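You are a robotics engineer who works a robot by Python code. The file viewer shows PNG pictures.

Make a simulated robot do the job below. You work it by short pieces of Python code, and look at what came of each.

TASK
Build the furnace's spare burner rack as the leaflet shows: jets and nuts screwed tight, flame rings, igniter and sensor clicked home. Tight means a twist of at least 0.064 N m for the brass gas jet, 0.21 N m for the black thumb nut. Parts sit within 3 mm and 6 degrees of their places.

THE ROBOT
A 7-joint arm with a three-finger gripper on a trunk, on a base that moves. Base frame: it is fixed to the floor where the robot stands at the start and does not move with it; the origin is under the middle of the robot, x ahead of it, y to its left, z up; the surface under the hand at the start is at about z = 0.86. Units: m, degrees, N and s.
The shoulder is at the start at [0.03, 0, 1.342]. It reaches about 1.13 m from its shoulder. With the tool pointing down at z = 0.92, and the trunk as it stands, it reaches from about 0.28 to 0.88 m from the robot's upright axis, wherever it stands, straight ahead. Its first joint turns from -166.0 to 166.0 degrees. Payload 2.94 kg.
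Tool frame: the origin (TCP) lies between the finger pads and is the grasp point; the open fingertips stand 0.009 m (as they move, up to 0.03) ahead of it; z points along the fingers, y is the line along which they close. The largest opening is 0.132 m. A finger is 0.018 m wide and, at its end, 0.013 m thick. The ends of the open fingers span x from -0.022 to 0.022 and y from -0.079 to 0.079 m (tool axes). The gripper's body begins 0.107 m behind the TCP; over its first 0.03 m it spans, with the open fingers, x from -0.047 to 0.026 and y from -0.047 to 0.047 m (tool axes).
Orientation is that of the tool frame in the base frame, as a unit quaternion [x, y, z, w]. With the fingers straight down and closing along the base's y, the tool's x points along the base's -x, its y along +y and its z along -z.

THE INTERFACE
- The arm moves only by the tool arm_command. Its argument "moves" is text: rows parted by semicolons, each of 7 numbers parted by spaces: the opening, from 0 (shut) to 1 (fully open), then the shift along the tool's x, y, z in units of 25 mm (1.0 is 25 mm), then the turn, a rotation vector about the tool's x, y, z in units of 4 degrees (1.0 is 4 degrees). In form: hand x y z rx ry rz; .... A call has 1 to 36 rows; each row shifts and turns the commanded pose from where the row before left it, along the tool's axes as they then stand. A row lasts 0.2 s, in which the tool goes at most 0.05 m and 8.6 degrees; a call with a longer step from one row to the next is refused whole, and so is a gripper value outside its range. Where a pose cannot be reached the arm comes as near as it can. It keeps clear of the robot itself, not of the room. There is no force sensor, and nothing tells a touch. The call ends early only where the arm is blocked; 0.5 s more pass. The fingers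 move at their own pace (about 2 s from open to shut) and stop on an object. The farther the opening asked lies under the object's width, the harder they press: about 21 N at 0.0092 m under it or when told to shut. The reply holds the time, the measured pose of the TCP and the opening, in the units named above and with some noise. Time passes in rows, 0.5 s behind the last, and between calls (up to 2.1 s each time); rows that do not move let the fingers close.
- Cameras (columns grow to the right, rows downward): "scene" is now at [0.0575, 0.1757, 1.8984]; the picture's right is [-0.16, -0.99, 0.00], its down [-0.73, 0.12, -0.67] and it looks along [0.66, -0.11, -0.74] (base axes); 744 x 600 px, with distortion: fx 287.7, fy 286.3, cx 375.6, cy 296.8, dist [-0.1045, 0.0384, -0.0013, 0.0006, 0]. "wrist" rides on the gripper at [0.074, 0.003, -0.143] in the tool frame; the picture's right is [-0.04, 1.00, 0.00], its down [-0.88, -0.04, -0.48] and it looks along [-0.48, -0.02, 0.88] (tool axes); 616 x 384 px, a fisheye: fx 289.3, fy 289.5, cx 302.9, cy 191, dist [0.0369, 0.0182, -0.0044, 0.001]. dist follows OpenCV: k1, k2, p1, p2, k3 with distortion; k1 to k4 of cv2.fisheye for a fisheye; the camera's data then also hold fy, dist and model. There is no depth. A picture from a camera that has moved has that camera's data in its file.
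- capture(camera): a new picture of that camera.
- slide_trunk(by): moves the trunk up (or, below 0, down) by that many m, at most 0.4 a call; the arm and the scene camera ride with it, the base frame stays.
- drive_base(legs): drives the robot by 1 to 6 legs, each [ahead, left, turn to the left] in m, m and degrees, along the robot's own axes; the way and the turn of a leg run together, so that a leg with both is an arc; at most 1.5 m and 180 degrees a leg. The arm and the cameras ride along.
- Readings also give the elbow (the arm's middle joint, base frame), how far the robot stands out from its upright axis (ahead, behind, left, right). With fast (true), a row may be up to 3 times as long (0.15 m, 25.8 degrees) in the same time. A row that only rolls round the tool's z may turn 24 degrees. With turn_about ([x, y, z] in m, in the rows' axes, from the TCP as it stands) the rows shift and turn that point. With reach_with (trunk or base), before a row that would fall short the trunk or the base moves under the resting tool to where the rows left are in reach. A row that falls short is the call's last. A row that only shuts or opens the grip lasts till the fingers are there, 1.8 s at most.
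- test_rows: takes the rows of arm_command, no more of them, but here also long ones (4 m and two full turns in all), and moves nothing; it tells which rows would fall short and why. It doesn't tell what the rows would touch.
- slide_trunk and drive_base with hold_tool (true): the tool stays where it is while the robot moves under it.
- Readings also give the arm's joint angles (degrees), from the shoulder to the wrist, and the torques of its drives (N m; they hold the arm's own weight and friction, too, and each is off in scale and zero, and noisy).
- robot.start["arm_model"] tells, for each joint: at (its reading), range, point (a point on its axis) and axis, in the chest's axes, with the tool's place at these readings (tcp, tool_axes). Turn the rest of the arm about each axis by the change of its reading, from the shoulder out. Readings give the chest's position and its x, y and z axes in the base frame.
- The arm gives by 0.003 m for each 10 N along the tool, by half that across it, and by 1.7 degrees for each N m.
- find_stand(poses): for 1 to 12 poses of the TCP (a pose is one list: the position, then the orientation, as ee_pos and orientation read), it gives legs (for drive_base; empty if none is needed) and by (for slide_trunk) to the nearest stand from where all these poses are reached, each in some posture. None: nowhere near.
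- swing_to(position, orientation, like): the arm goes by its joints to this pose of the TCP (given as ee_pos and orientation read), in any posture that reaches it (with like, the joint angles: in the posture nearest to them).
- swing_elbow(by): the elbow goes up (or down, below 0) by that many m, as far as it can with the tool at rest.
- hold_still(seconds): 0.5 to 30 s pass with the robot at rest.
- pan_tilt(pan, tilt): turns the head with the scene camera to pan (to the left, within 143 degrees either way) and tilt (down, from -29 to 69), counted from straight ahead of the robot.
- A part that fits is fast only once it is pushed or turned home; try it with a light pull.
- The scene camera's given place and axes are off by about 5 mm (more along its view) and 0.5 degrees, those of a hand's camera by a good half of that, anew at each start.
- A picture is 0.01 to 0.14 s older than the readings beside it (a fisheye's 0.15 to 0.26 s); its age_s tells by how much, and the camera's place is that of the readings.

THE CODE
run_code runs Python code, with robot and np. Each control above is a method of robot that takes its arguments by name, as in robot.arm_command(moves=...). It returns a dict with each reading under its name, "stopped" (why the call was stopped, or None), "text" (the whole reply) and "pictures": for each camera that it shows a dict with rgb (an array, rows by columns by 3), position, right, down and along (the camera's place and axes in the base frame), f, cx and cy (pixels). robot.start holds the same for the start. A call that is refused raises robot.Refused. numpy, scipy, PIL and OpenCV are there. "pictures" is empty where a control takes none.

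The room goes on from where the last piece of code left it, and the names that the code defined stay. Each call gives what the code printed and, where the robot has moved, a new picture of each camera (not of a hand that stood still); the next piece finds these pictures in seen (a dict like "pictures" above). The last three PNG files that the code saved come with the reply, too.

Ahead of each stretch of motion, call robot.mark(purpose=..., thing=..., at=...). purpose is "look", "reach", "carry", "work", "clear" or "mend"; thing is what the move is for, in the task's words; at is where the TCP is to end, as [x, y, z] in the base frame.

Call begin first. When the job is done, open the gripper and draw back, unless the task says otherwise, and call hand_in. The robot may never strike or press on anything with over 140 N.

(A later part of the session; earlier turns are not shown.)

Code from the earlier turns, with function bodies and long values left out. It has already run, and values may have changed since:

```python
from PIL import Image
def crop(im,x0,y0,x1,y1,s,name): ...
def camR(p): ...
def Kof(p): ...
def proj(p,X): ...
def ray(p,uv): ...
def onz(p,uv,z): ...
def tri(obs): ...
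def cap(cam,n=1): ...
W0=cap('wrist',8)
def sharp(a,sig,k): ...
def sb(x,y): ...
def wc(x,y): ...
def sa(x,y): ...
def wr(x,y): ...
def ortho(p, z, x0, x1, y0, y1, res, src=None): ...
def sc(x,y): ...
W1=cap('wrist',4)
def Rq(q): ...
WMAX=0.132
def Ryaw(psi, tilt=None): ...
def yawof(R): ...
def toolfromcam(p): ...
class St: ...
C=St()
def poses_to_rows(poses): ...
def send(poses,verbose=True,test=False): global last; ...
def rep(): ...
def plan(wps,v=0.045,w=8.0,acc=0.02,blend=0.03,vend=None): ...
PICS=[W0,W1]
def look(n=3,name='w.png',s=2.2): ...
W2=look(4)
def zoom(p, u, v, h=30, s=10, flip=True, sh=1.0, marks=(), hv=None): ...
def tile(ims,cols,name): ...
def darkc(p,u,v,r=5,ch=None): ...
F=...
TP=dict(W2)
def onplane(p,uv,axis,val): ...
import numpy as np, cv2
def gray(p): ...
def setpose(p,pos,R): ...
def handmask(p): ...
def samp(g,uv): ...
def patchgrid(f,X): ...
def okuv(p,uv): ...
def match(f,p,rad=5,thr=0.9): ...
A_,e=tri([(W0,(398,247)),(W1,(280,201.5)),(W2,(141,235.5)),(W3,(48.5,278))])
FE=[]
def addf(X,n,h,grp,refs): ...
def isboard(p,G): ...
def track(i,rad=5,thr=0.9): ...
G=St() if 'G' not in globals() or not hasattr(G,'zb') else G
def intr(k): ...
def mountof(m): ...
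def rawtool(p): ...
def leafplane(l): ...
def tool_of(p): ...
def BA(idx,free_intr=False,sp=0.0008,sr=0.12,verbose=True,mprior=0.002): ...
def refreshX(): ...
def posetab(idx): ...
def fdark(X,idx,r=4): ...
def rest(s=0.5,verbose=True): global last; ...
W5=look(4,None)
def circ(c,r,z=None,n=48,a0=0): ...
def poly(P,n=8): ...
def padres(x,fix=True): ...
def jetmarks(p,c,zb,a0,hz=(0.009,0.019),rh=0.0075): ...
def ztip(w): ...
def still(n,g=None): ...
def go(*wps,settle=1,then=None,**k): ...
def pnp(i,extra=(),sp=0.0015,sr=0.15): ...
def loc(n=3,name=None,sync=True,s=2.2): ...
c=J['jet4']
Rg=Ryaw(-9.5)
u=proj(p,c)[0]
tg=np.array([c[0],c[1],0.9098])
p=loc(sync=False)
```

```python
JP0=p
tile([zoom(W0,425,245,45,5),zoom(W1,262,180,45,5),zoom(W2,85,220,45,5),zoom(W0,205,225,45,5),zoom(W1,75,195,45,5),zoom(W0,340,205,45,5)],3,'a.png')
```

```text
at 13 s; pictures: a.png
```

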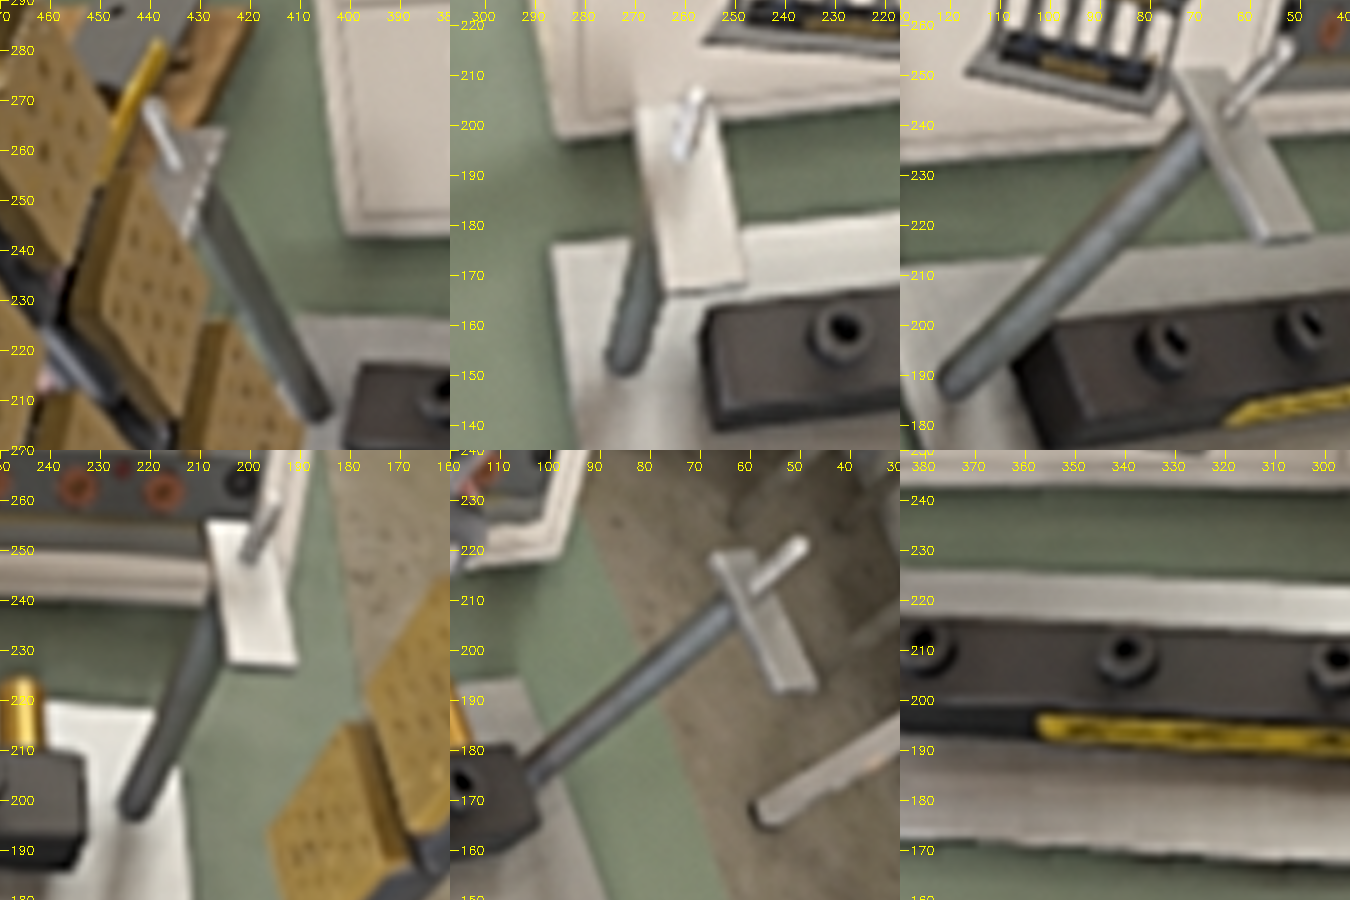

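```python
M={'studLtop':{0:(439.7,269),1:(257.5,206.3),2:(52.8,255.5)},'studLfoot':{0:(434.5,257),1:(261,194.5),2:(64,243)},'padL_nr':{1:(247.7,168),2:(47.5,218.2)},'padL_nl':{1:(264,166.5),2:(56.5,217.5)},'padL_fr':{0:(425.5,264.5),1:(253.8,205),2:(65.5,251.5)},
'postLfoot':{0:(406,208),1:(272,152.5),2:(119.5,187.5)},'studRtop':{0:(196,259.5),1:(50,221.3)},'studRfoot':{0:(200.3,248.7),1:(58.5,212.8)},'padR_nr':{0:(190.7,227),1:(46.5,192)},'padR_nl':{0:(204.3,227.5),1:(54,192)}}
for k,o in M.items():
    X,e=tri([(PICS[i],uv) for i,uv in o.items()]);print(k,X.round(4),e)
for k in ('b1','b2','b4'): print(k,tri([(PICS[i],uv) for i,uv in F[k].items()])[0].round(4))
ln,ld=leafplane(G.leaf);print(ln,ld)
for y in(-0.03,-0.2,-0.4):print([round((ld-ln[1]*y-ln[2]*z)/ln[0],3) for z in(0.87,1.0,1.05,1.1,1.15)])
```

```text
studLtop [ 0.7005 -0.033   1.0288] [array([-0.06, -0.25]), array([ 0.08, -0.18]), array([-0.05,  0.47])]
studLfoot [ 0.6992 -0.0322  1.0051] [array([0.15, 0.11]), array([-0.26,  0.22]), array([ 0.15, -0.34])]
padL_nr [ 0.6639 -0.0384  1.0026] [array([0.08, 0.34]), array([-0.09, -0.33])]
padL_nl [ 0.6653 -0.0189  1.004 ] [array([0.04, 0.16]), array([-0.04, -0.16])]
padL_fr [ 0.7128 -0.0442  1.0038] [array([-0.33, -0.4 ]), array([0.81, 0.4 ]), array([-0.56,  0.04])]
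postLfoot [ 0.6999 -0.0337  0.8633] [array([ 0.29, -0.63]), array([-0.31,  0.43]), array([0.12, 0.34])]
studRtop [ 0.6651 -0.3662  1.0291] [array([-0.04,  0.11]), array([ 0.03, -0.09])]
studRfoot [ 0.6642 -0.3664  1.0067] [array([ 0.06, -0.18]), array([-0.05,  0.16])]
padR_nr [ 0.6274 -0.3713  1.0048] [array([ 0.33, -0.9 ]), array([-0.23,  0.79])]
padR_nl [ 0.6302 -0.3529  1.0041] [array([ 0.03, -0.08]), array([-0.02,  0.07])]
b1 [ 0.6818 -0.0944  0.9023]
b2 [ 0.6743 -0.1638  0.9025]
b4 [ 0.6603 -0.3035  0.9017]
[-0.86377813  0.06001558  0.5002854 ] -0.24950660096794722
[np.float64(0.791), np.float64(0.866), np.float64(0.895), np.float64(0.924), np.float64(0.953)]
[np.float64(0.779), np.float64(0.854), np.float64(0.883), np.float64(0.912), np.float64(0.941)]
[np.float64(0.765), np.float64(0.84), np.float64(0.869), np.float64(0.898), np.float64(0.927)]
at 13 s; pictures: none, as the robot has not moved
```

```python
tile([zoom(W5,420,260,100,4),zoom(W5,210,260,100,4)],2,'a.png')
for nm,uv,x in (('k1 w36',(388.5,189),.024),('k2',(372,161),.024),('k3',(363,145.5),.024),('pivot',(463,321),.026),('k1 outer',(406,193),.022),('s k1',(220,224),.011),('s outer',(204,228),.009),('s k2',(233,192),.011),('lnk out',(435,262),.022),('lnk out2',(447,297),.022),('piv out',(493,325),.026),('s lnk out',(172,327),.009)):
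    print(nm,(onplane(TP,uv,0,x)*1e3).round(1))
```

```text
k1 w36 [[ 24.   31.2 -54.1]]
k2 [[ 24.   30.7 -28.5]]
k3 [[24.  30.5 -8.6]]
pivot [[  26.    32.1 -111.7]]
k1 outer [[ 22.   38.  -53.9]]
s k1 [[ 11.  -31.1 -52.9]]
s outer [[  9.  -38.2 -52.6]]
s k2 [[ 11.  -31.4 -27.3]]
lnk out [[ 22.   34.9 -90.2]]
lnk out2 [[  22.    33.5 -102. ]]
piv out [[  26.    37.9 -113.9]]
s lnk out [[  9.  -34.4 -99.1]]
at 13 s; pictures: a.png
```

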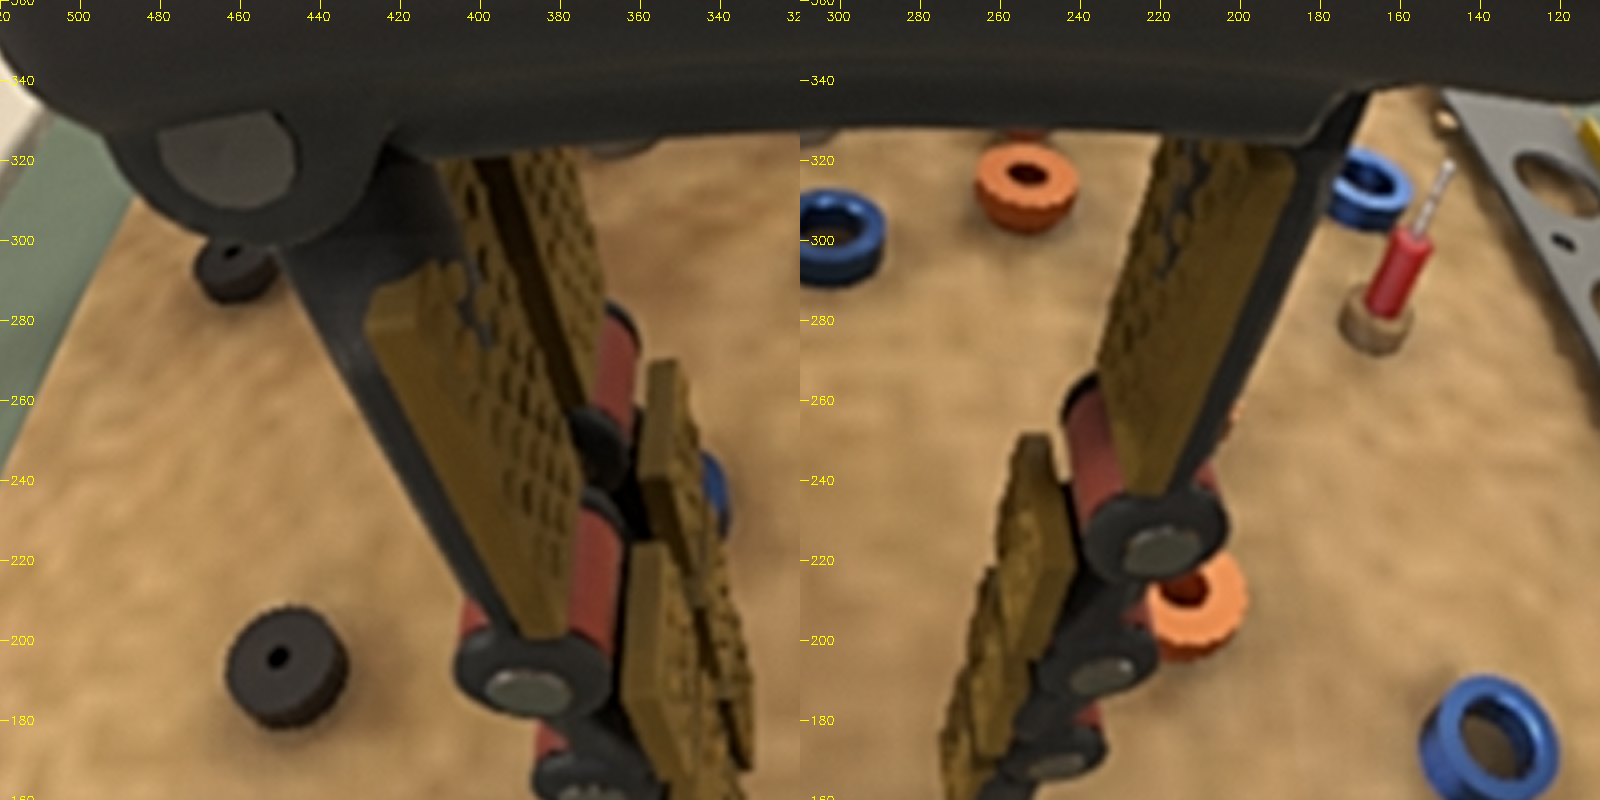

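```python
C.p,C.R=tool_of(JP0)
robot.mark(purpose='carry',thing='brass gas jet',at=[0.682,-0.094,0.945])
ps=plan([([C.p[0],C.p[1],0.975],),([0.668,0.15,1.09],),([0.680,-0.097,1.09],-6),([0.682,-0.097,1.02],-6)],acc=0.012,blend=0.04)
send(ps+[ps[-1]])
p=loc(4,'w.png');RP0=p
```

```text
t 17.8 cmd [ 0.682 -0.097  1.02 ] yaw -6.0 | err mm [ 3.2 -1.1 -1.3] deg [0.36 0.21 0.16] w 0.0139 
   q [31.8, 34.2, 31.1, 75.4, 0.4, 39.4, -35.4] tau [0.86, -41.06, -20.56, -5.02, 0.19, 0.36, 0.07] trunk 0.134
pic 10 {'board': 34, 'leaf': 14} (48, np.float64(0.19)) 10: [-0.9 -1.3  0. ][ 0.11 -0.02  0.04] | [-1.1 -2.2 -2.2][-0.03 -0.09 -0.04] | [ 2.1 -3.3 -3.5][0.32 0.12 0.11] | 
  tool at [ 0.6841 -0.1003  1.0165] yaw -5.89 tilt [-0.12  0.32]
at 18 s; pictures: scene, wrist, w.png
```

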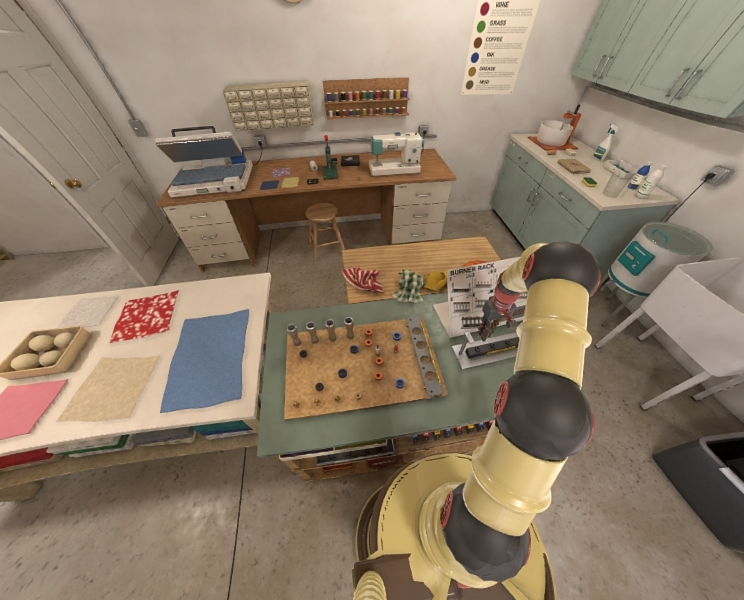

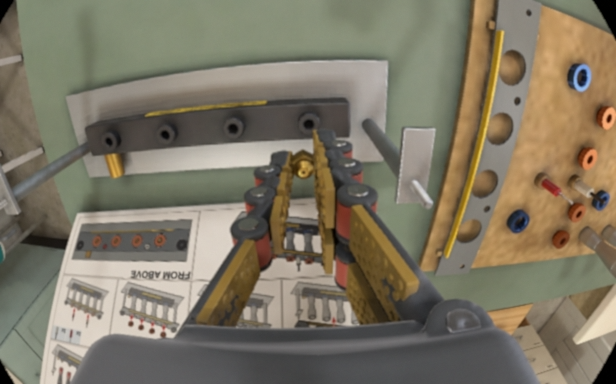

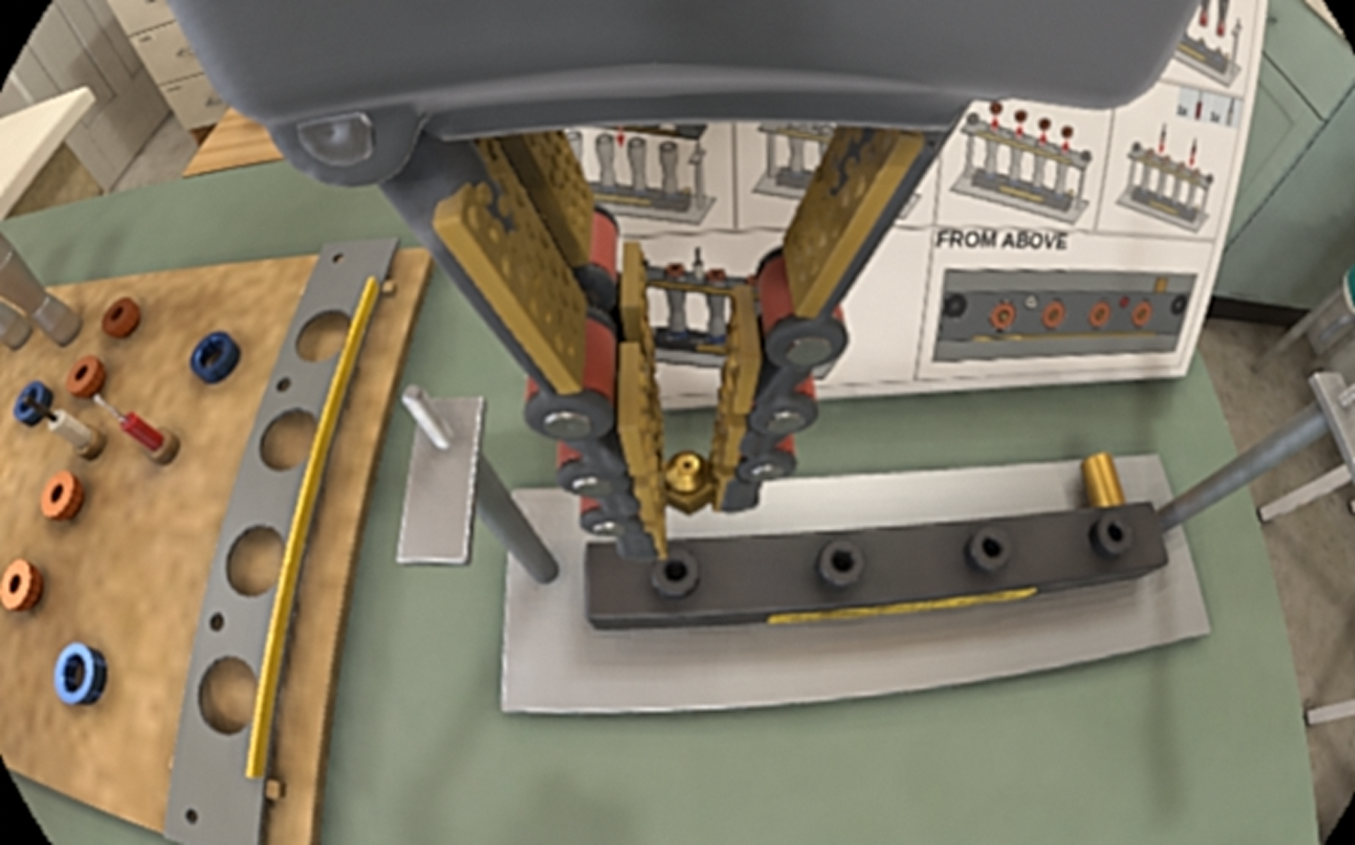

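```python
def leafview(p,a0=-0.01,a1=0.41,b0=0,b1=0.3,res=0.0003,sh=1.2):
    ln,ld=leafplane(G.leaf);u=np.cross([0,0,1.],ln);u/=np.linalg.norm(u);v=np.cross(ln,u);o=A_+ln*(ld-ln@A_)
    A,B=np.meshgrid(np.arange(a0,a1,res),np.arange(b1,b0,-res));P=o+A.reshape(-1,1)*u+B.reshape(-1,1)*v
    uv=proj(p,P).astype(np.float32).reshape(A.shape+(2,))
    return cv2.remap(sharp(p['f32'],1.2,sh),uv[...,0],uv[...,1],cv2.INTER_CUBIC)
p=RP0
Image.fromarray(leafview(p,0.18,0.41,0,0.22,0.0002)).save('b.png')
tile([zoom(p,308,122,18,11),zoom(p,234,127,18,11),zoom(p,166,133,18,11),zoom(p,110,139,18,11),zoom(p,303,166,18,11),zoom(W0,380,210,18,11)],3,'a.png')
```

```text
at 18 s; pictures: b.png, a.png
```

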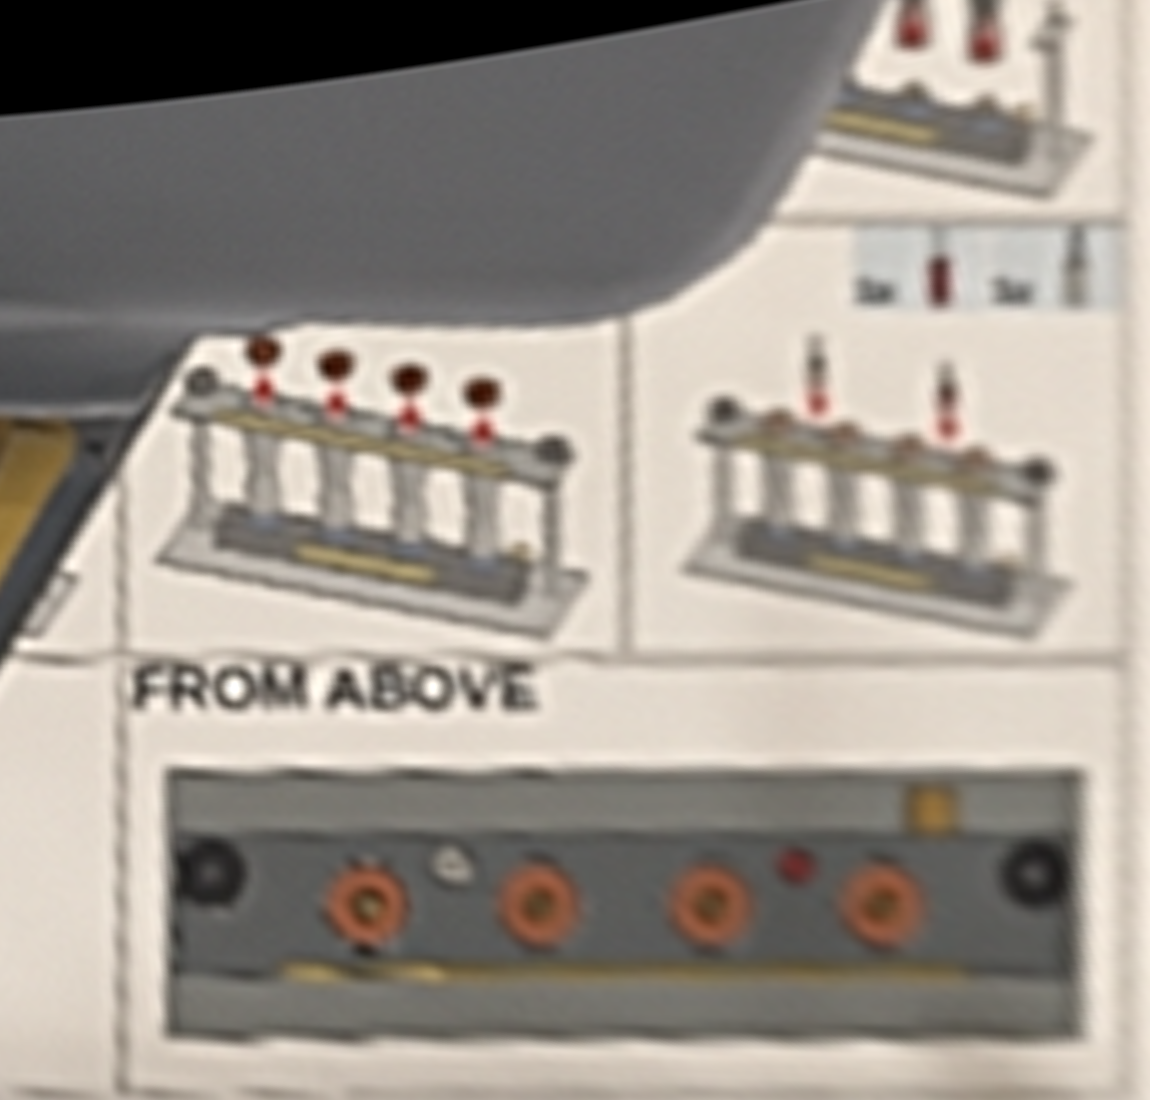

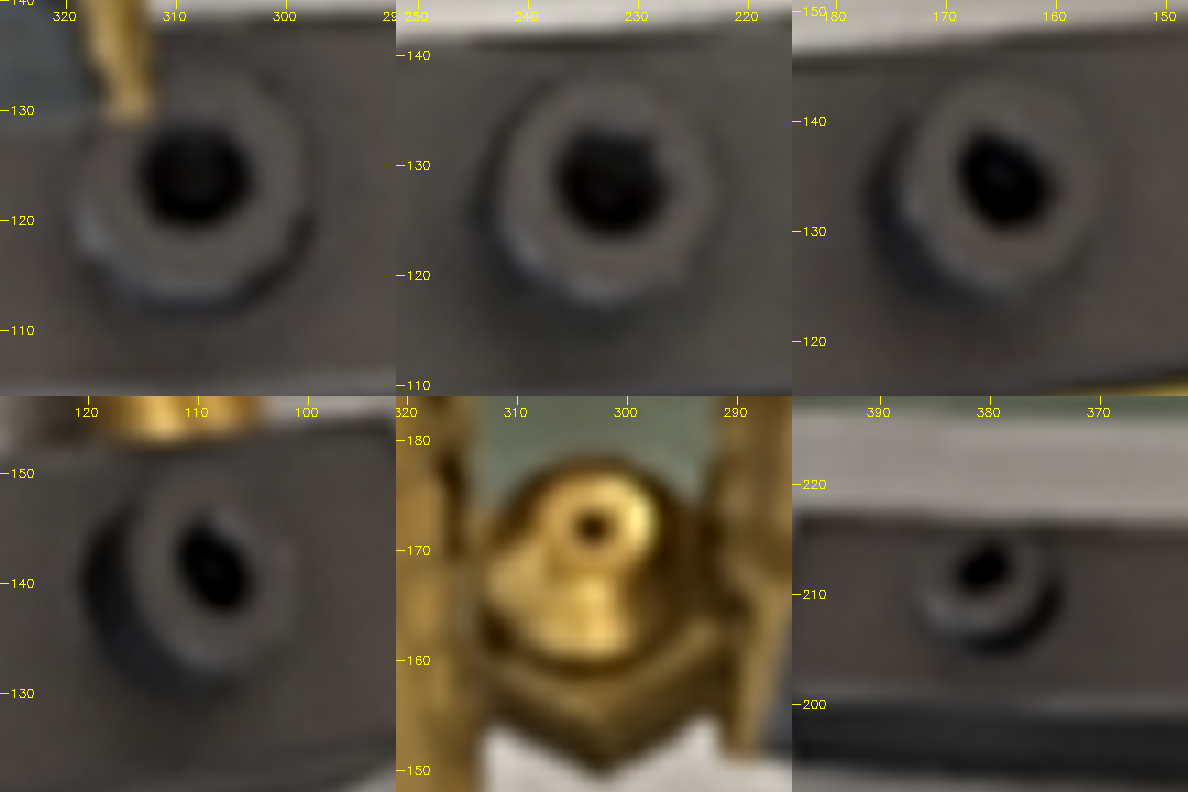

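```python
p=RP0;i=p['i']
for k,uv in (('b1',(308.3,124)),('b2',(232.5,128.3)),('b3',(164.8,134.5)),('b4',(108.5,141.5))): F[k][i]=darkc(p,*uv,r=8 if k in('b1','b2') else 7)
F['b3'].pop(1,None)
F['ph_near'][i]=darkc(p,529,13,4);F['ph_s'][i]=darkc(p,517,101,4);F['ph_far'][i]=darkc(p,463,266,4);F['ph_i'][i]=darkc(p,487,209,4)
n0=len(FE);ln,ld=leafplane(G.leaf);lu=np.cross([0,0,1.],ln);lu/=np.linalg.norm(lu);lv=np.cross(ln,lu);lo=A_+ln*(ld-ln@A_)
for a in np.arange(0.0,0.39,0.018):
    for b in np.arange(0.012,0.2,0.018):
        f=addf(lo+a*lu+b*lv,ln,0.013,'leaf',[i])
        if f is not None and samp(gray(p),proj(p,patchgrid(f,f['X']))).std()<0.12: FE.pop()
print(len(FE)-n0)
for j in (0,1,2,5): print(track(j,3,0.88))
G.extra=[F[k] for k in ('ph_near','ph_far','ph_s','ph_i','nut1','b1','b2','b3','b4')]
KEY=[0,1,2,3,5,6,10]
BA(KEY,mprior=0.0004,sp=0.001);posetab(KEY)
B={}
for k in ('b1','b2','b3','b4','ph_near','ph_s','ph_i','ph_far'): B[k],e=tri([(PICS[j],uv) for j,uv in F[k].items()]);print(k,B[k].round(4),e)
print([np.linalg.norm(B[a]-B[b]).round(4) for a,b in(('b1','b2'),('b2','b3'),('b3','b4'),('ph_near','ph_far'))])
jt=darkc(p,303.1,172,2);print(jt,[(onplane(TP,jt,2,z)*1e3).round(2) for z in(0.013,0.0143,0.0155)])
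```

```text
41
{'board': 21, 'leaf': 36}
{'board': 72, 'leaf': 7}
{'board': 44, 'leaf': 42}
{'board': 59, 'leaf': 8}
n 393 med px 0.116 90% 0.369 zb 0.8699 +- 0.0007 mount mm [-2.28  0.36  2.06] [0.4 0.4 0.4] deg [0.24 0.05 0.12] [0.06 0.06 0.09] intr [-0. -0. -0. -0.]
0: [ 0.6  0.6 -0.4][ 0.05 -0.06 -0.06] | 
1: [3.4 3.2 0.6][-0.22 -0.01  0.15] | 
2: [ 1.1  1.1 -0.4][ 0.11  0.05 -0.02] | [ 0.7  0.4 -1.6][-0.14 -0.01 -0.04] | [ 2.1  2.4 -0.8][-0.26 -0.12 -0.01] | 
3: [ 0.  -1.3  4.8][-0.2   0.22  0.04] | [ 1.7 -0.5  3.2][-0.19  0.2  -0.15] | [2.5 0.2 5.9][-0.41  0.21  0.11] | 
5: [-1.  -0.4  1.5][-0.05  0.07  0.07] | [ 0.6  0.4 -0.2][ 0.07 -0.02 -0.01] | [1.5 1.2 2.8][-0.16  0.    0.13] | 
6: [-0.9  0.  -0.1][-0.01  0.02  0.07] | [ 0.8  0.5 -0.4][-0.11  0.02 -0.07] | [-0.9  0.6  0.2][ 0.14  0.23 -0.09] | 
10: [-0.2 -0.2  0.7][0.11 0.02 0.04] | [-0.3 -1.1 -1.5][-0.03 -0.05 -0.04] | [ 2.9 -2.2 -2.8][0.32 0.16 0.11] | 
b1 [ 0.6825 -0.0934  0.9034] [array([ 0.01, -0.26]), array([0.06, 0.2 ]), array([-0.11, -0.01]), array([0.07, 0.17])]
b2 [ 0.6752 -0.1627  0.9037] [array([-0.1 ,  0.04]), array([0.15, 0.04]), array([-0.13, -0.14]), array([0.08, 0.09])]
b3 [ 0.6701 -0.2334  0.8982] [array([-0.51, -0.72]), array([-0.7 ,  0.39]), array([1.93, 0.56])]
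b4 [ 0.6612 -0.3021  0.903 ] [array([ 0.1 , -0.22]), array([-0.11,  0.12]), array([0.06, 0.17])]
ph_near [0.5866 0.1547 0.8816] [array([-0.09,  0.03]), array([0.04, 0.04]), array([-0.05, -0.01]), array([ 0.07, -0.  ]), array([ 0.12, -0.15])]
ph_s [0.6836 0.1427 0.8815] [array([0.06, 0.  ]), array([0.04, 0.09]), array([0.01, 0.16]), array([-0.12, -0.29])]
ph_i [0.8211 0.1198 0.8823] [array([ 0.03, -0.05]), array([-0.02, -0.03]), array([-0.02,  0.1 ])]
ph_far [0.9167 0.0995 0.8826] [array([0.08, 0.05]), array([ 0.11, -0.04]), array([-0.06, -0.04]), array([-0.22,  0.03])]
[np.float64(0.0697), np.float64(0.0711), np.float64(0.0695), np.float64(0.3347)]
[303.2590748 172.       ] [array([[ 0.86,  0.27, 13.  ]]), array([[ 0.27,  0.24, 14.3 ]]), array([[-0.28,  0.21, 15.5 ]])]
at 18 s; pictures: none, as the robot has not moved
```

```python
F['b3']={10:F['b3'][10]};G.extra=[F[k] for k in ('ph_near','ph_far','ph_s','ph_i','nut1','b1','b2','b4')]
BA(KEY,mprior=0.0004,sp=0.001)
for k in ('b1','b2','b4'): B[k],e=tri([(PICS[j],uv) for j,uv in F[k].items()])
ZB=np.mean([B[k][2] for k in('b1','b2','b4')])
for k in ('b1','b2','b3','b4'): B[k]=onz(RP0,F[k][10],ZB)[0];print(k,B[k].round(4))
C.p,C.R=tool_of(RP0)
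b=B['b1']
ps=plan([([b[0],b[1],0.995],60),([b[0],b[1],0.973],124)],w=8.3,acc=0.025);ps+=[ps[-1]]
print(len(ps),send(ps,test=True))
```

```text
n 393 med px 0.117 90% 0.37 zb 0.8699 +- 0.0007 mount mm [-2.28  0.36  2.06] [0.4 0.4 0.4] deg [0.24 0.05 0.13] [0.06 0.06 0.09] intr [-0. -0. -0. -0.]
b1 [ 0.6823 -0.0934  0.9034]
b2 [ 0.6751 -0.1629  0.9034]
b3 [ 0.668  -0.2324  0.9034]
b4 [ 0.6609 -0.3018  0.9034]
19 every row is in reach
at 18 s; pictures: scene, wrist
```

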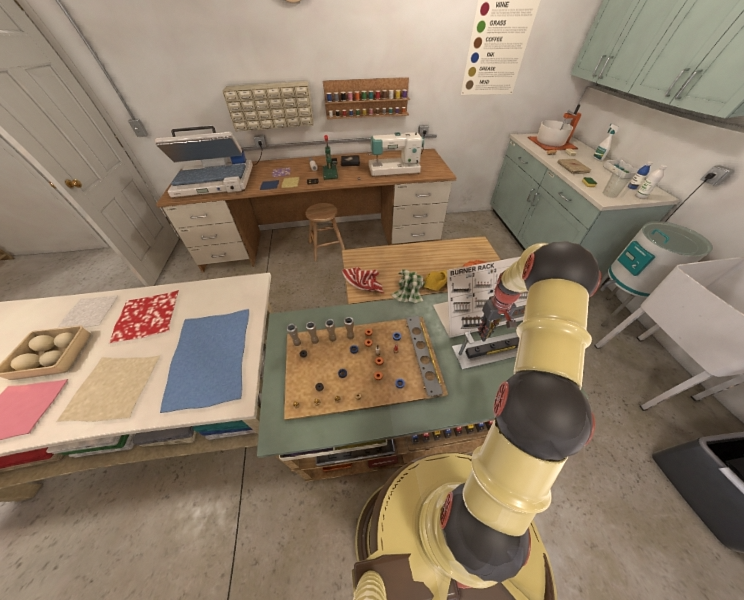

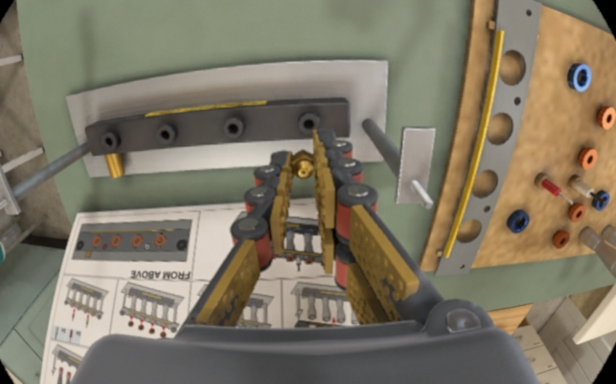

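```python
send(ps)
p=loc(3,'w.png',sync=False)
def bossmarks(p,b): return [(proj(p,circ(b,.0046)),(0,255,0)),(proj(p,circ(b,.0095)),(0,255,255))]
u=proj(p,b)[0];print(u,darkc(p,*u,8))
tile([zoom(p,303,152,40,11,marks=bossmarks(p,b))],1,'a.png')
```

```text
t 22.0 cmd [ 0.6823 -0.0934  0.973 ] yaw 124.0 | err mm [-1.2  0.4  0.4] deg [ 0.2  -0.11  0.05] w 0.0139 
   q [31.6, 37.0, 33.0, 74.6, 0.5, 35.0, -165.1] tau [1.2, -41.33, -19.17, -4.63, -0.05, 0.35, 0.21] trunk 0.134
pic 11 {'board': 9, 'leaf': 11} (20, np.float64(0.32)) 11: [-0.8 -0.3 -0. ][-0.04  0.06  0.12] | [0.2 1.3 0.1][-0.04 -0.13 -0.08] | [-1.   1.7  0.5][ 0.16 -0.24 -0.03] | 
[303.62974802 139.6257952 ] [303.12994593 138.53967057]
at 22 s; pictures: scene, wrist, w.png, a.png
```

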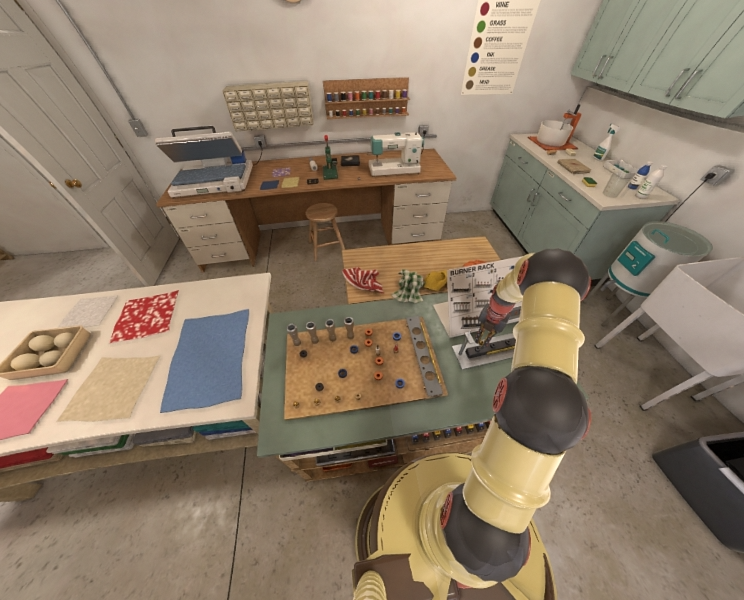

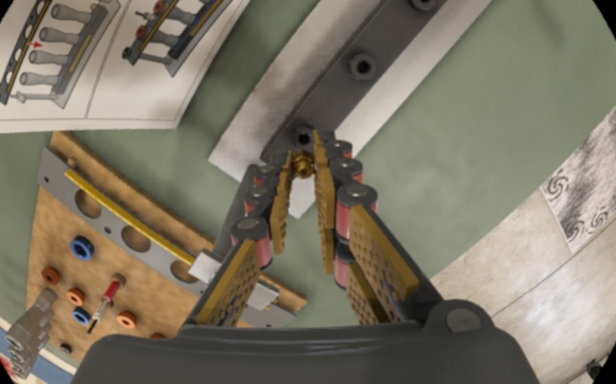

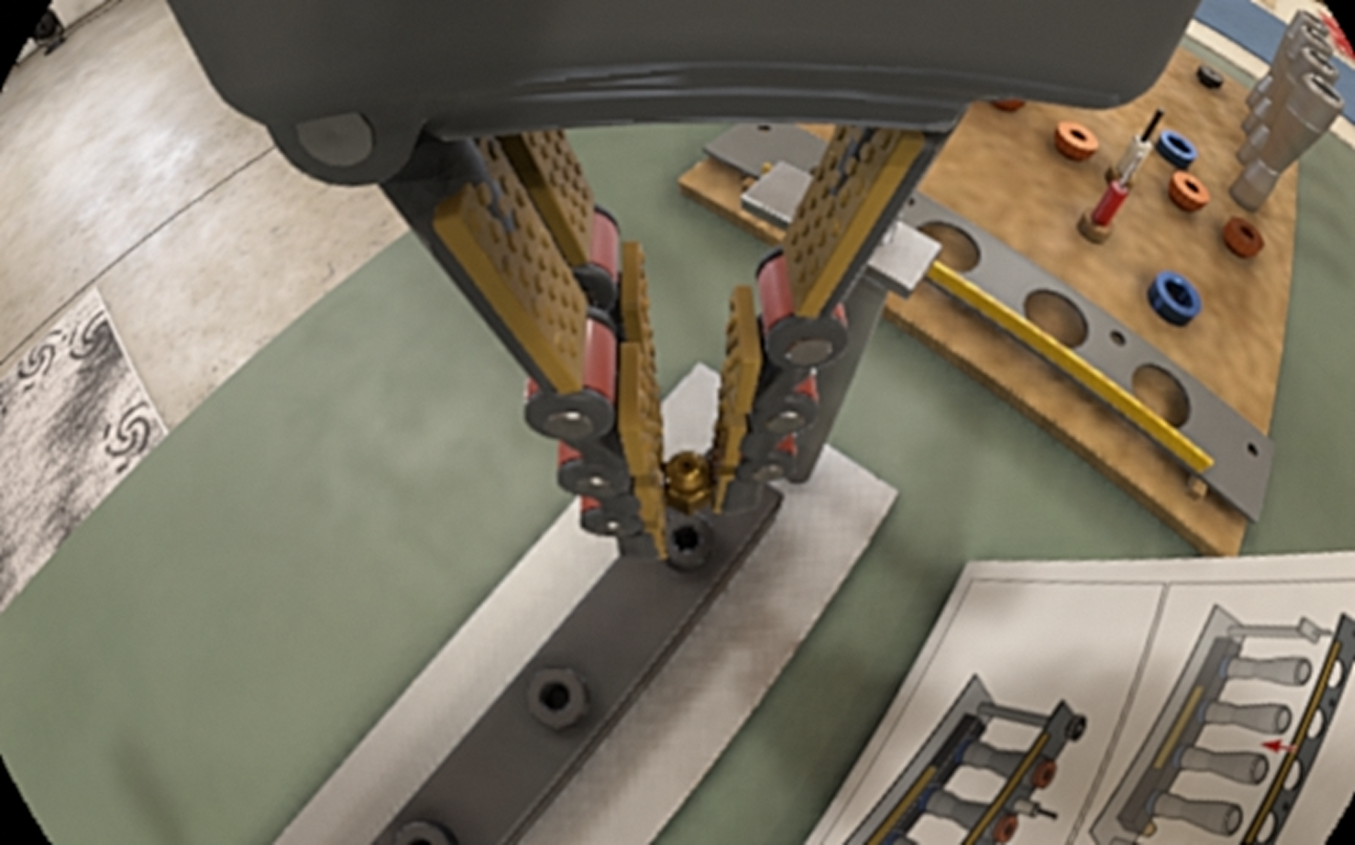

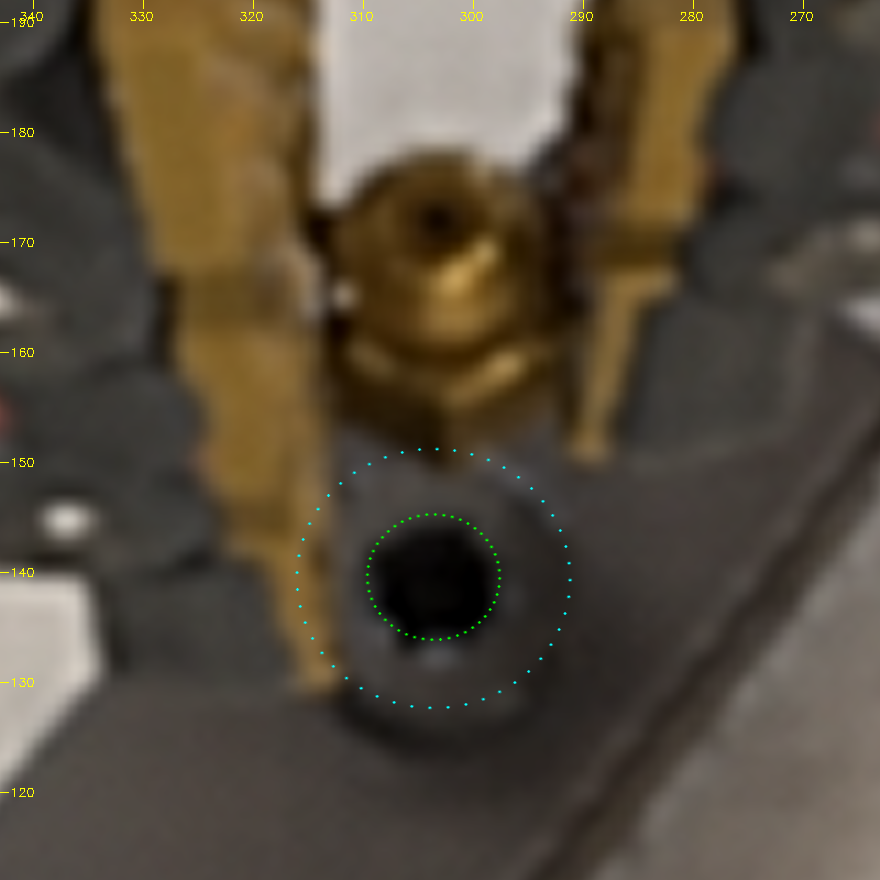

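```python
i=p['i'];RP1=p
F['b1'][i]=darkc(p,303.1,138.5,8);F['b2'][i]=darkc(p,363,67,8)
F['ph_far'][i]=darkc(p,46,180,4);F['ph_i'][i]=darkc(p,107,230,4)
KEY.append(i);BA(KEY,mprior=0.0005,sp=0.001);track(i,3,.88);BA(KEY,mprior=0.0005,sp=0.001);posetab(KEY)
for k in ('b1','b2','b4','ph_far','ph_i'): B[k],e=tri([(PICS[j],uv) for j,uv in F[k].items()]);print(k,B[k].round(4),e)
tp,tR=tool_of(p);print(tp,np.degrees(tR[:2,2]));print('hole in tool',tR.T@(B['b1']-tp)*1e3, 'by ray',tR.T@(onz(p,F['b1'][i],B['b1'][2])[0]-tp)*1e3)
print((onplane(TP,jt,2,0.0143)*1e3).round(2))
```

```text
n 413 med px 0.123 90% 0.402 zb 0.8698 +- 0.0007 mount mm [-2.48  0.25  2.06] [0.38 0.37 0.5 ] deg [0.23 0.06 0.13] [0.05 0.05 0.08] intr [-0. -0. -0. -0.]
n 412 med px 0.121 90% 0.399 zb 0.8698 +- 0.0007 mount mm [-2.49  0.26  2.06] [0.38 0.37 0.5 ] deg [0.23 0.07 0.12] [0.05 0.05 0.08] intr [-0. -0. -0. -0.]
0: [ 0.7  0.4 -0.5][ 0.05 -0.06 -0.06] | 
1: [3.4 3.1 0.5][-0.22 -0.01  0.15] | 
2: [ 1.1  1.1 -0.4][ 0.1   0.02 -0.02] | [ 0.7  0.4 -1.6][-0.14 -0.03 -0.04] | [ 2.1  2.4 -0.8][-0.26 -0.14 -0.02] | 
3: [ 0.1 -1.3  4.8][-0.21  0.21  0.03] | [ 1.7 -0.5  3.2][-0.19  0.19 -0.15] | [2.5 0.2 5.9][-0.42  0.21  0.1 ] | 
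5: [-1.  -0.3  1.5][-0.05  0.06  0.06] | [ 0.6  0.4 -0.2][ 0.06 -0.02 -0.02] | [1.5 1.2 2.8][-0.17 -0.    0.12] | 
6: [-0.8  0.  -0.2][-0.01  0.01  0.07] | [ 0.9  0.6 -0.5][-0.11  0.01 -0.07] | [-0.9  0.6  0.1][ 0.13  0.22 -0.09] | 
10: [-0.1 -0.4  0.6][0.12 0.03 0.04] | [-0.3 -1.3 -1.6][-0.02 -0.04 -0.04] | [ 2.9 -2.4 -2.9][0.34 0.17 0.12] | 
11: [-0.6 -0.6  0.1][-0.02  0.09  0.11] | [0.4 1.  0.2][-0.02 -0.1  -0.1 ] | [-0.8  1.4  0.6][ 0.18 -0.21 -0.05] | 
b1 [ 0.6828 -0.0937  0.9029] [array([-0.13, -0.28]), array([0.04, 0.25]), array([-0.02,  0.01]), array([0.03, 0.23]), array([0.07, 0.4 ])]
b2 [ 0.6754 -0.1631  0.9032] [array([-0.27,  0.  ]), array([0.07, 0.07]), array([-0.13, -0.12]), array([-0.01,  0.1 ]), array([-0.44,  0.51])]
b4 [ 0.6614 -0.3023  0.9028] [array([ 0.09, -0.22]), array([-0.12,  0.14]), array([0.09, 0.13])]
ph_far [0.9171 0.0994 0.8822] [array([0.02, 0.05]), array([ 0.08, -0.04]), array([-0.01, -0.08]), array([-0.3 , -0.01]), array([-0.14,  0.2 ])]
ph_i [0.8214 0.1197 0.8822] [array([0.05, 0.01]), array([-0.01,  0.03]), array([0.03, 0.15]), array([ 0.23, -0.04])]
[ 0.68145077 -0.09200444  0.97363026] [0.20663299 0.18355791]
hole in tool [ 2.17803758  0.15223225 70.71326099] by ray [ 2.50172668  0.11223432 70.71324404]
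[[ 0.1   0.18 14.3 ]]
at 22 s; pictures: none, as the robot has not moved
```

```python
ZB=0.9030
B['b3']=(B['b2']+B['b4'])/2
C.p,C.R=tool_of(RP1)
b=B['b1']
go(([b[0],b[1],0.96],124),([b[0],b[1],0.9475],124),v=0.015,acc=0.008,settle=2)
p=loc(3,None,sync=False)
def bossfix(p,keys,r=8):
    ex=[]
    for k in keys:
        u=proj(p,B[k])[0]
        if okuv(p,proj(p,circ(B[k],.006))): 
            o=darkc(p,*u,r);print(k,(o-u).round(2));ex+=[(B[k],o)]*4
    print(pnp(p['i'],ex));tp,tR=tool_of(p);print('tool',tp.round(4),'yaw %.1f'%yawof(tR),np.degrees(tR[:2,2]).round(2));return tp,tR
tp,tR=bossfix(p,['b2','b3','b4'])
print('hole in tool',tR.T@(b-tp)*1e3)
tile([zoom(p,303,152,40,11,marks=bossmarks(p,b))],1,'a.png')
```

```text
t 23.4 cmd [ 0.6828 -0.0937  0.9475] yaw 124.0 | err mm [ 0.4 -0.8  0.1] deg [-0.36  0.06  0.31] w 0.0139 
   q [31.4, 39.7, 33.4, 73.0, -0.3, 33.3, -164.7] tau [-0.3, -41.54, -18.73, -4.17, 0.3, 0.22, 0.21] trunk 0.134
pic 12 {'board': 8, 'leaf': 8} (16, np.float64(0.25)) 12: [ 0.  -1.4  0.7][ 0.1  -0.05  0.13] | [ 0.2  0.3 -1.4][ 0.12 -0.14  0.12] | [ 0.6 -0.5 -1.3][-0.24 -0.08  0.42] | 
b2 [-0.48 -1.07]
(20, np.float64(0.29))
tool [ 0.6833 -0.0939  0.9469] yaw 124.3 [-0.07 -0.26]
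hole in tool [-0.58139945  0.09571003 43.96084252]
at 23 s; pictures: scene, wrist, a.png
```

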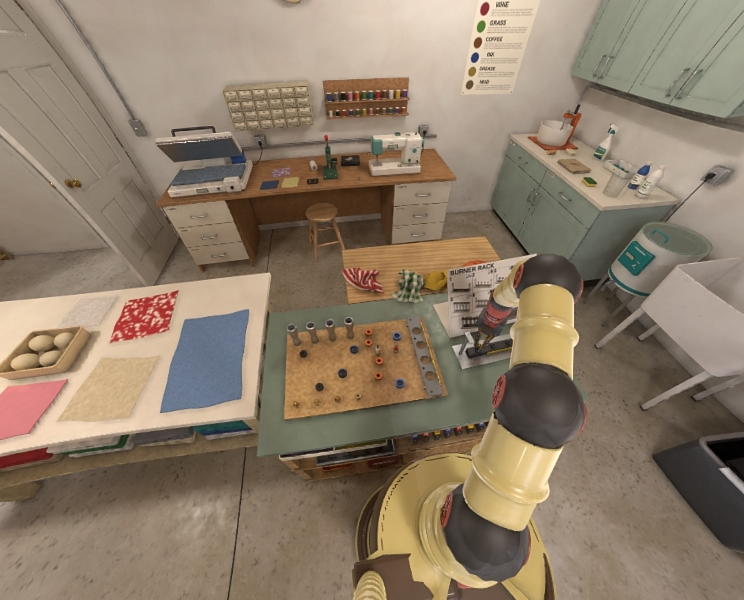

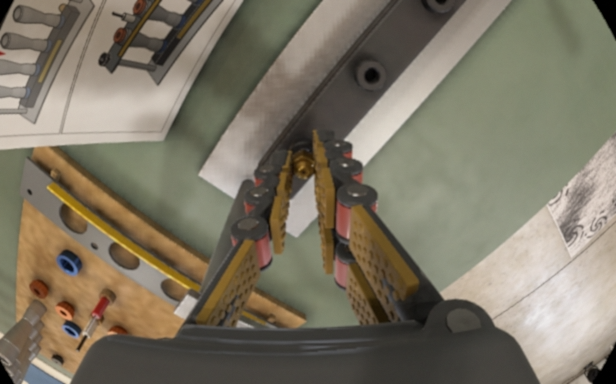

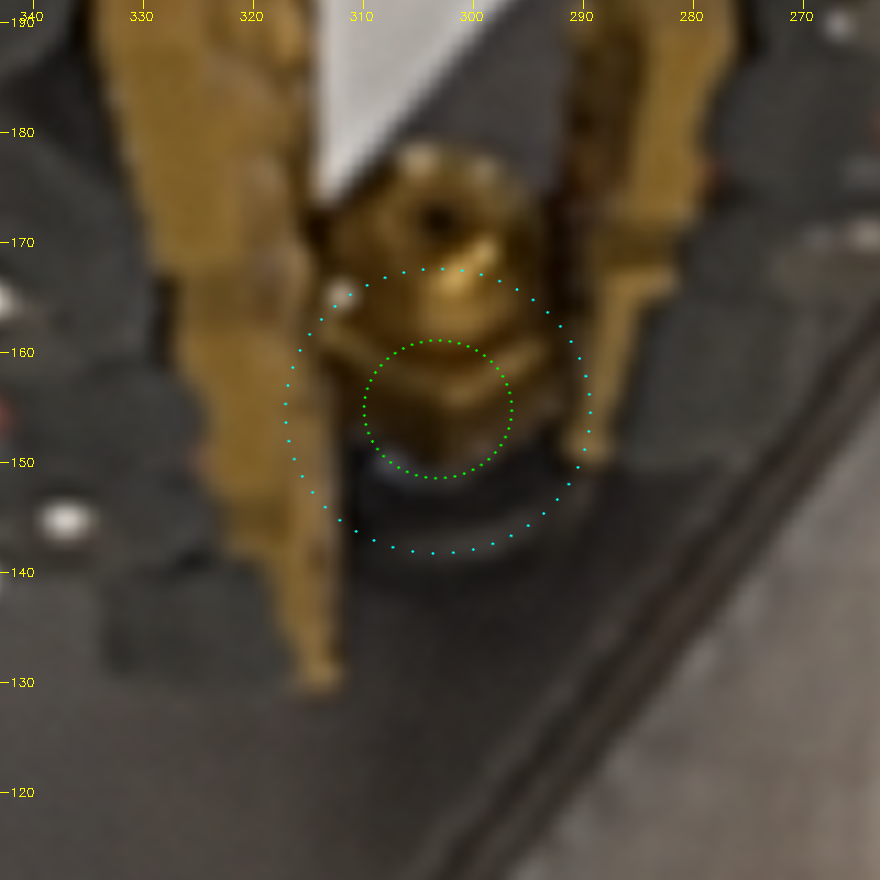

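```python
robot.mark(purpose='work',thing='brass gas jet',at=[b[0],b[1],0.937])
C.p,C.R=tp,tR
go(([b[0],b[1],0.9405],124),v=0.003,acc=0.003,settle=2)
p=loc(2,None,sync=False)
tp,tR=bossfix(p,['b2','b3','b4'])
def jettip(p):
    u=darkc(p,303.2,172,3);return u.round(2),(onplane(TP,u,0,0.0001)[0]*1e3).round(2)
print(jettip(p))
tile([zoom(p,303,152,40,11,marks=bossmarks(p,b))],1,'a.png')
```

```text
t 24.7 cmd [ 0.6828 -0.0937  0.9405] yaw 124.0 | err mm [-0.6 -0.3 -0.5] deg [-0.2   0.11 -0.1 ] w 0.0139 
   q [31.4, 40.3, 33.6, 72.7, -0.4, 33.0, -164.2] tau [0.64, -41.77, -19.17, -4.67, 0.03, 0.3, 0.15] trunk 0.134
pic 13 {'board': 8, 'leaf': 7} (15, np.float64(0.19)) 13: [ 0.5 -1.7  0.2][-0.01  0.06  0.18] | [0.9 0.5 0.4][ 0.08 -0.11  0.07] | [ 0.3  0.2 -0.1][-0.12 -0.01 -0.03] | 
b2 [ 0.68 -2.13]
(19, np.float64(0.42))
tool [ 0.6831 -0.0934  0.9404] yaw 124.0 [-0.   -0.13]
(array([303.11, 171.71]), array([ 0.1 ,  0.09, 14.73]))
at 25 s; pictures: scene, wrist, a.png
```

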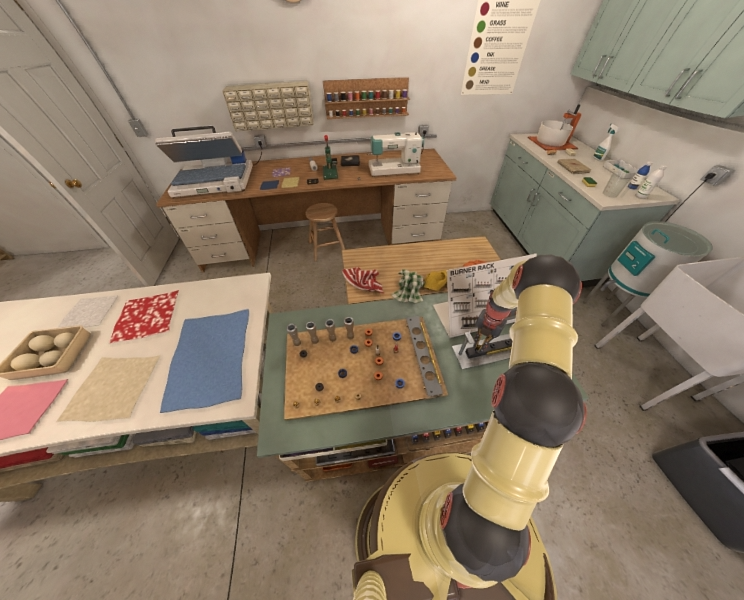

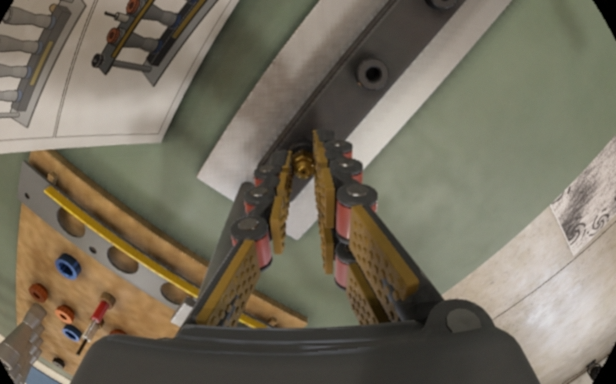

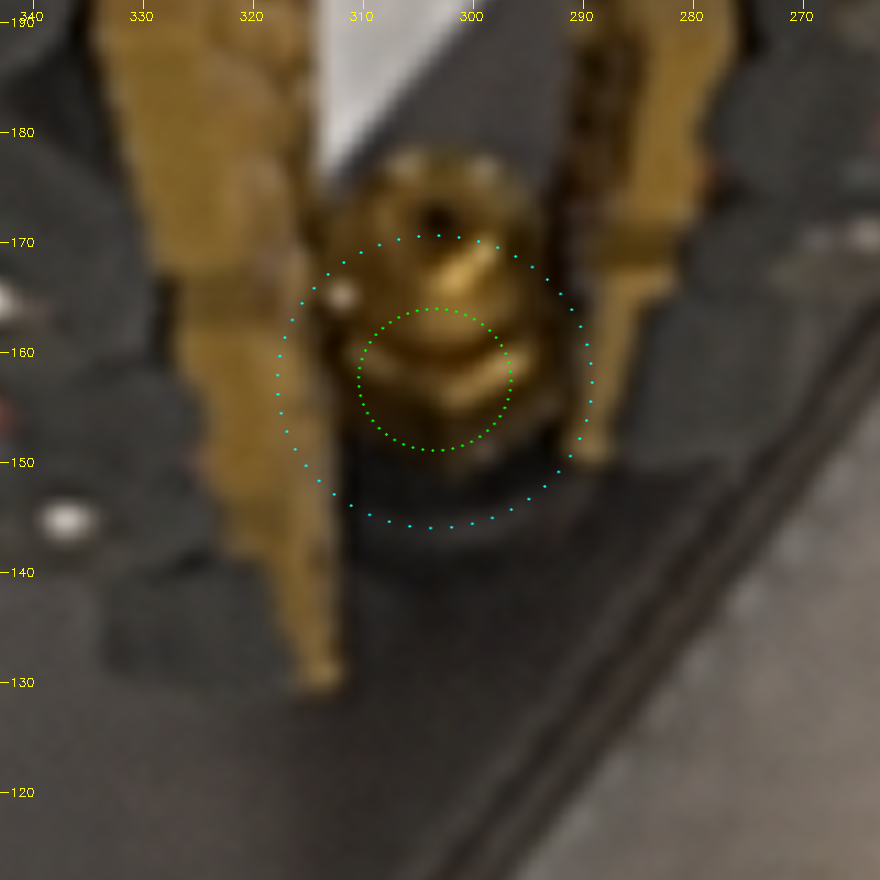

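```python
go(([b[0],b[1],0.9365],124),v=0.002,acc=0.003,settle=2)
p=loc(2,None,sync=False);print(tool_of(p)[0],jettip(p))
```

```text
t 25.8 cmd [ 0.6828 -0.0937  0.9365] yaw 124.0 | err mm [ 0.2 -0.7  1.2] deg [-0.09  0.31  0.05] w 0.0139 
   q [31.5, 41.0, 33.3, 72.2, -0.2, 33.5, -164.4] tau [1.68, -39.68, -19.07, -5.32, -0.2, -0.58, 0.23] trunk 0.134
pic 14 {'board': 5, 'leaf': 7} (12, np.float64(0.32)) 14: [ 0.5 -1.2  0.3][0.05 0.01 0.18] | [-0.4  0.9  0.3][ 0.19 -0.04 -0.09] | [-0.1  0.1  1.5][ 0.09  0.27 -0.04] | 
[ 0.68264964 -0.09353237  0.93799093] (array([302.94, 171.85]), array([ 1.000e-01, -1.000e-02,  1.453e+01]))
at 26 s; pictures: scene, wrist
```

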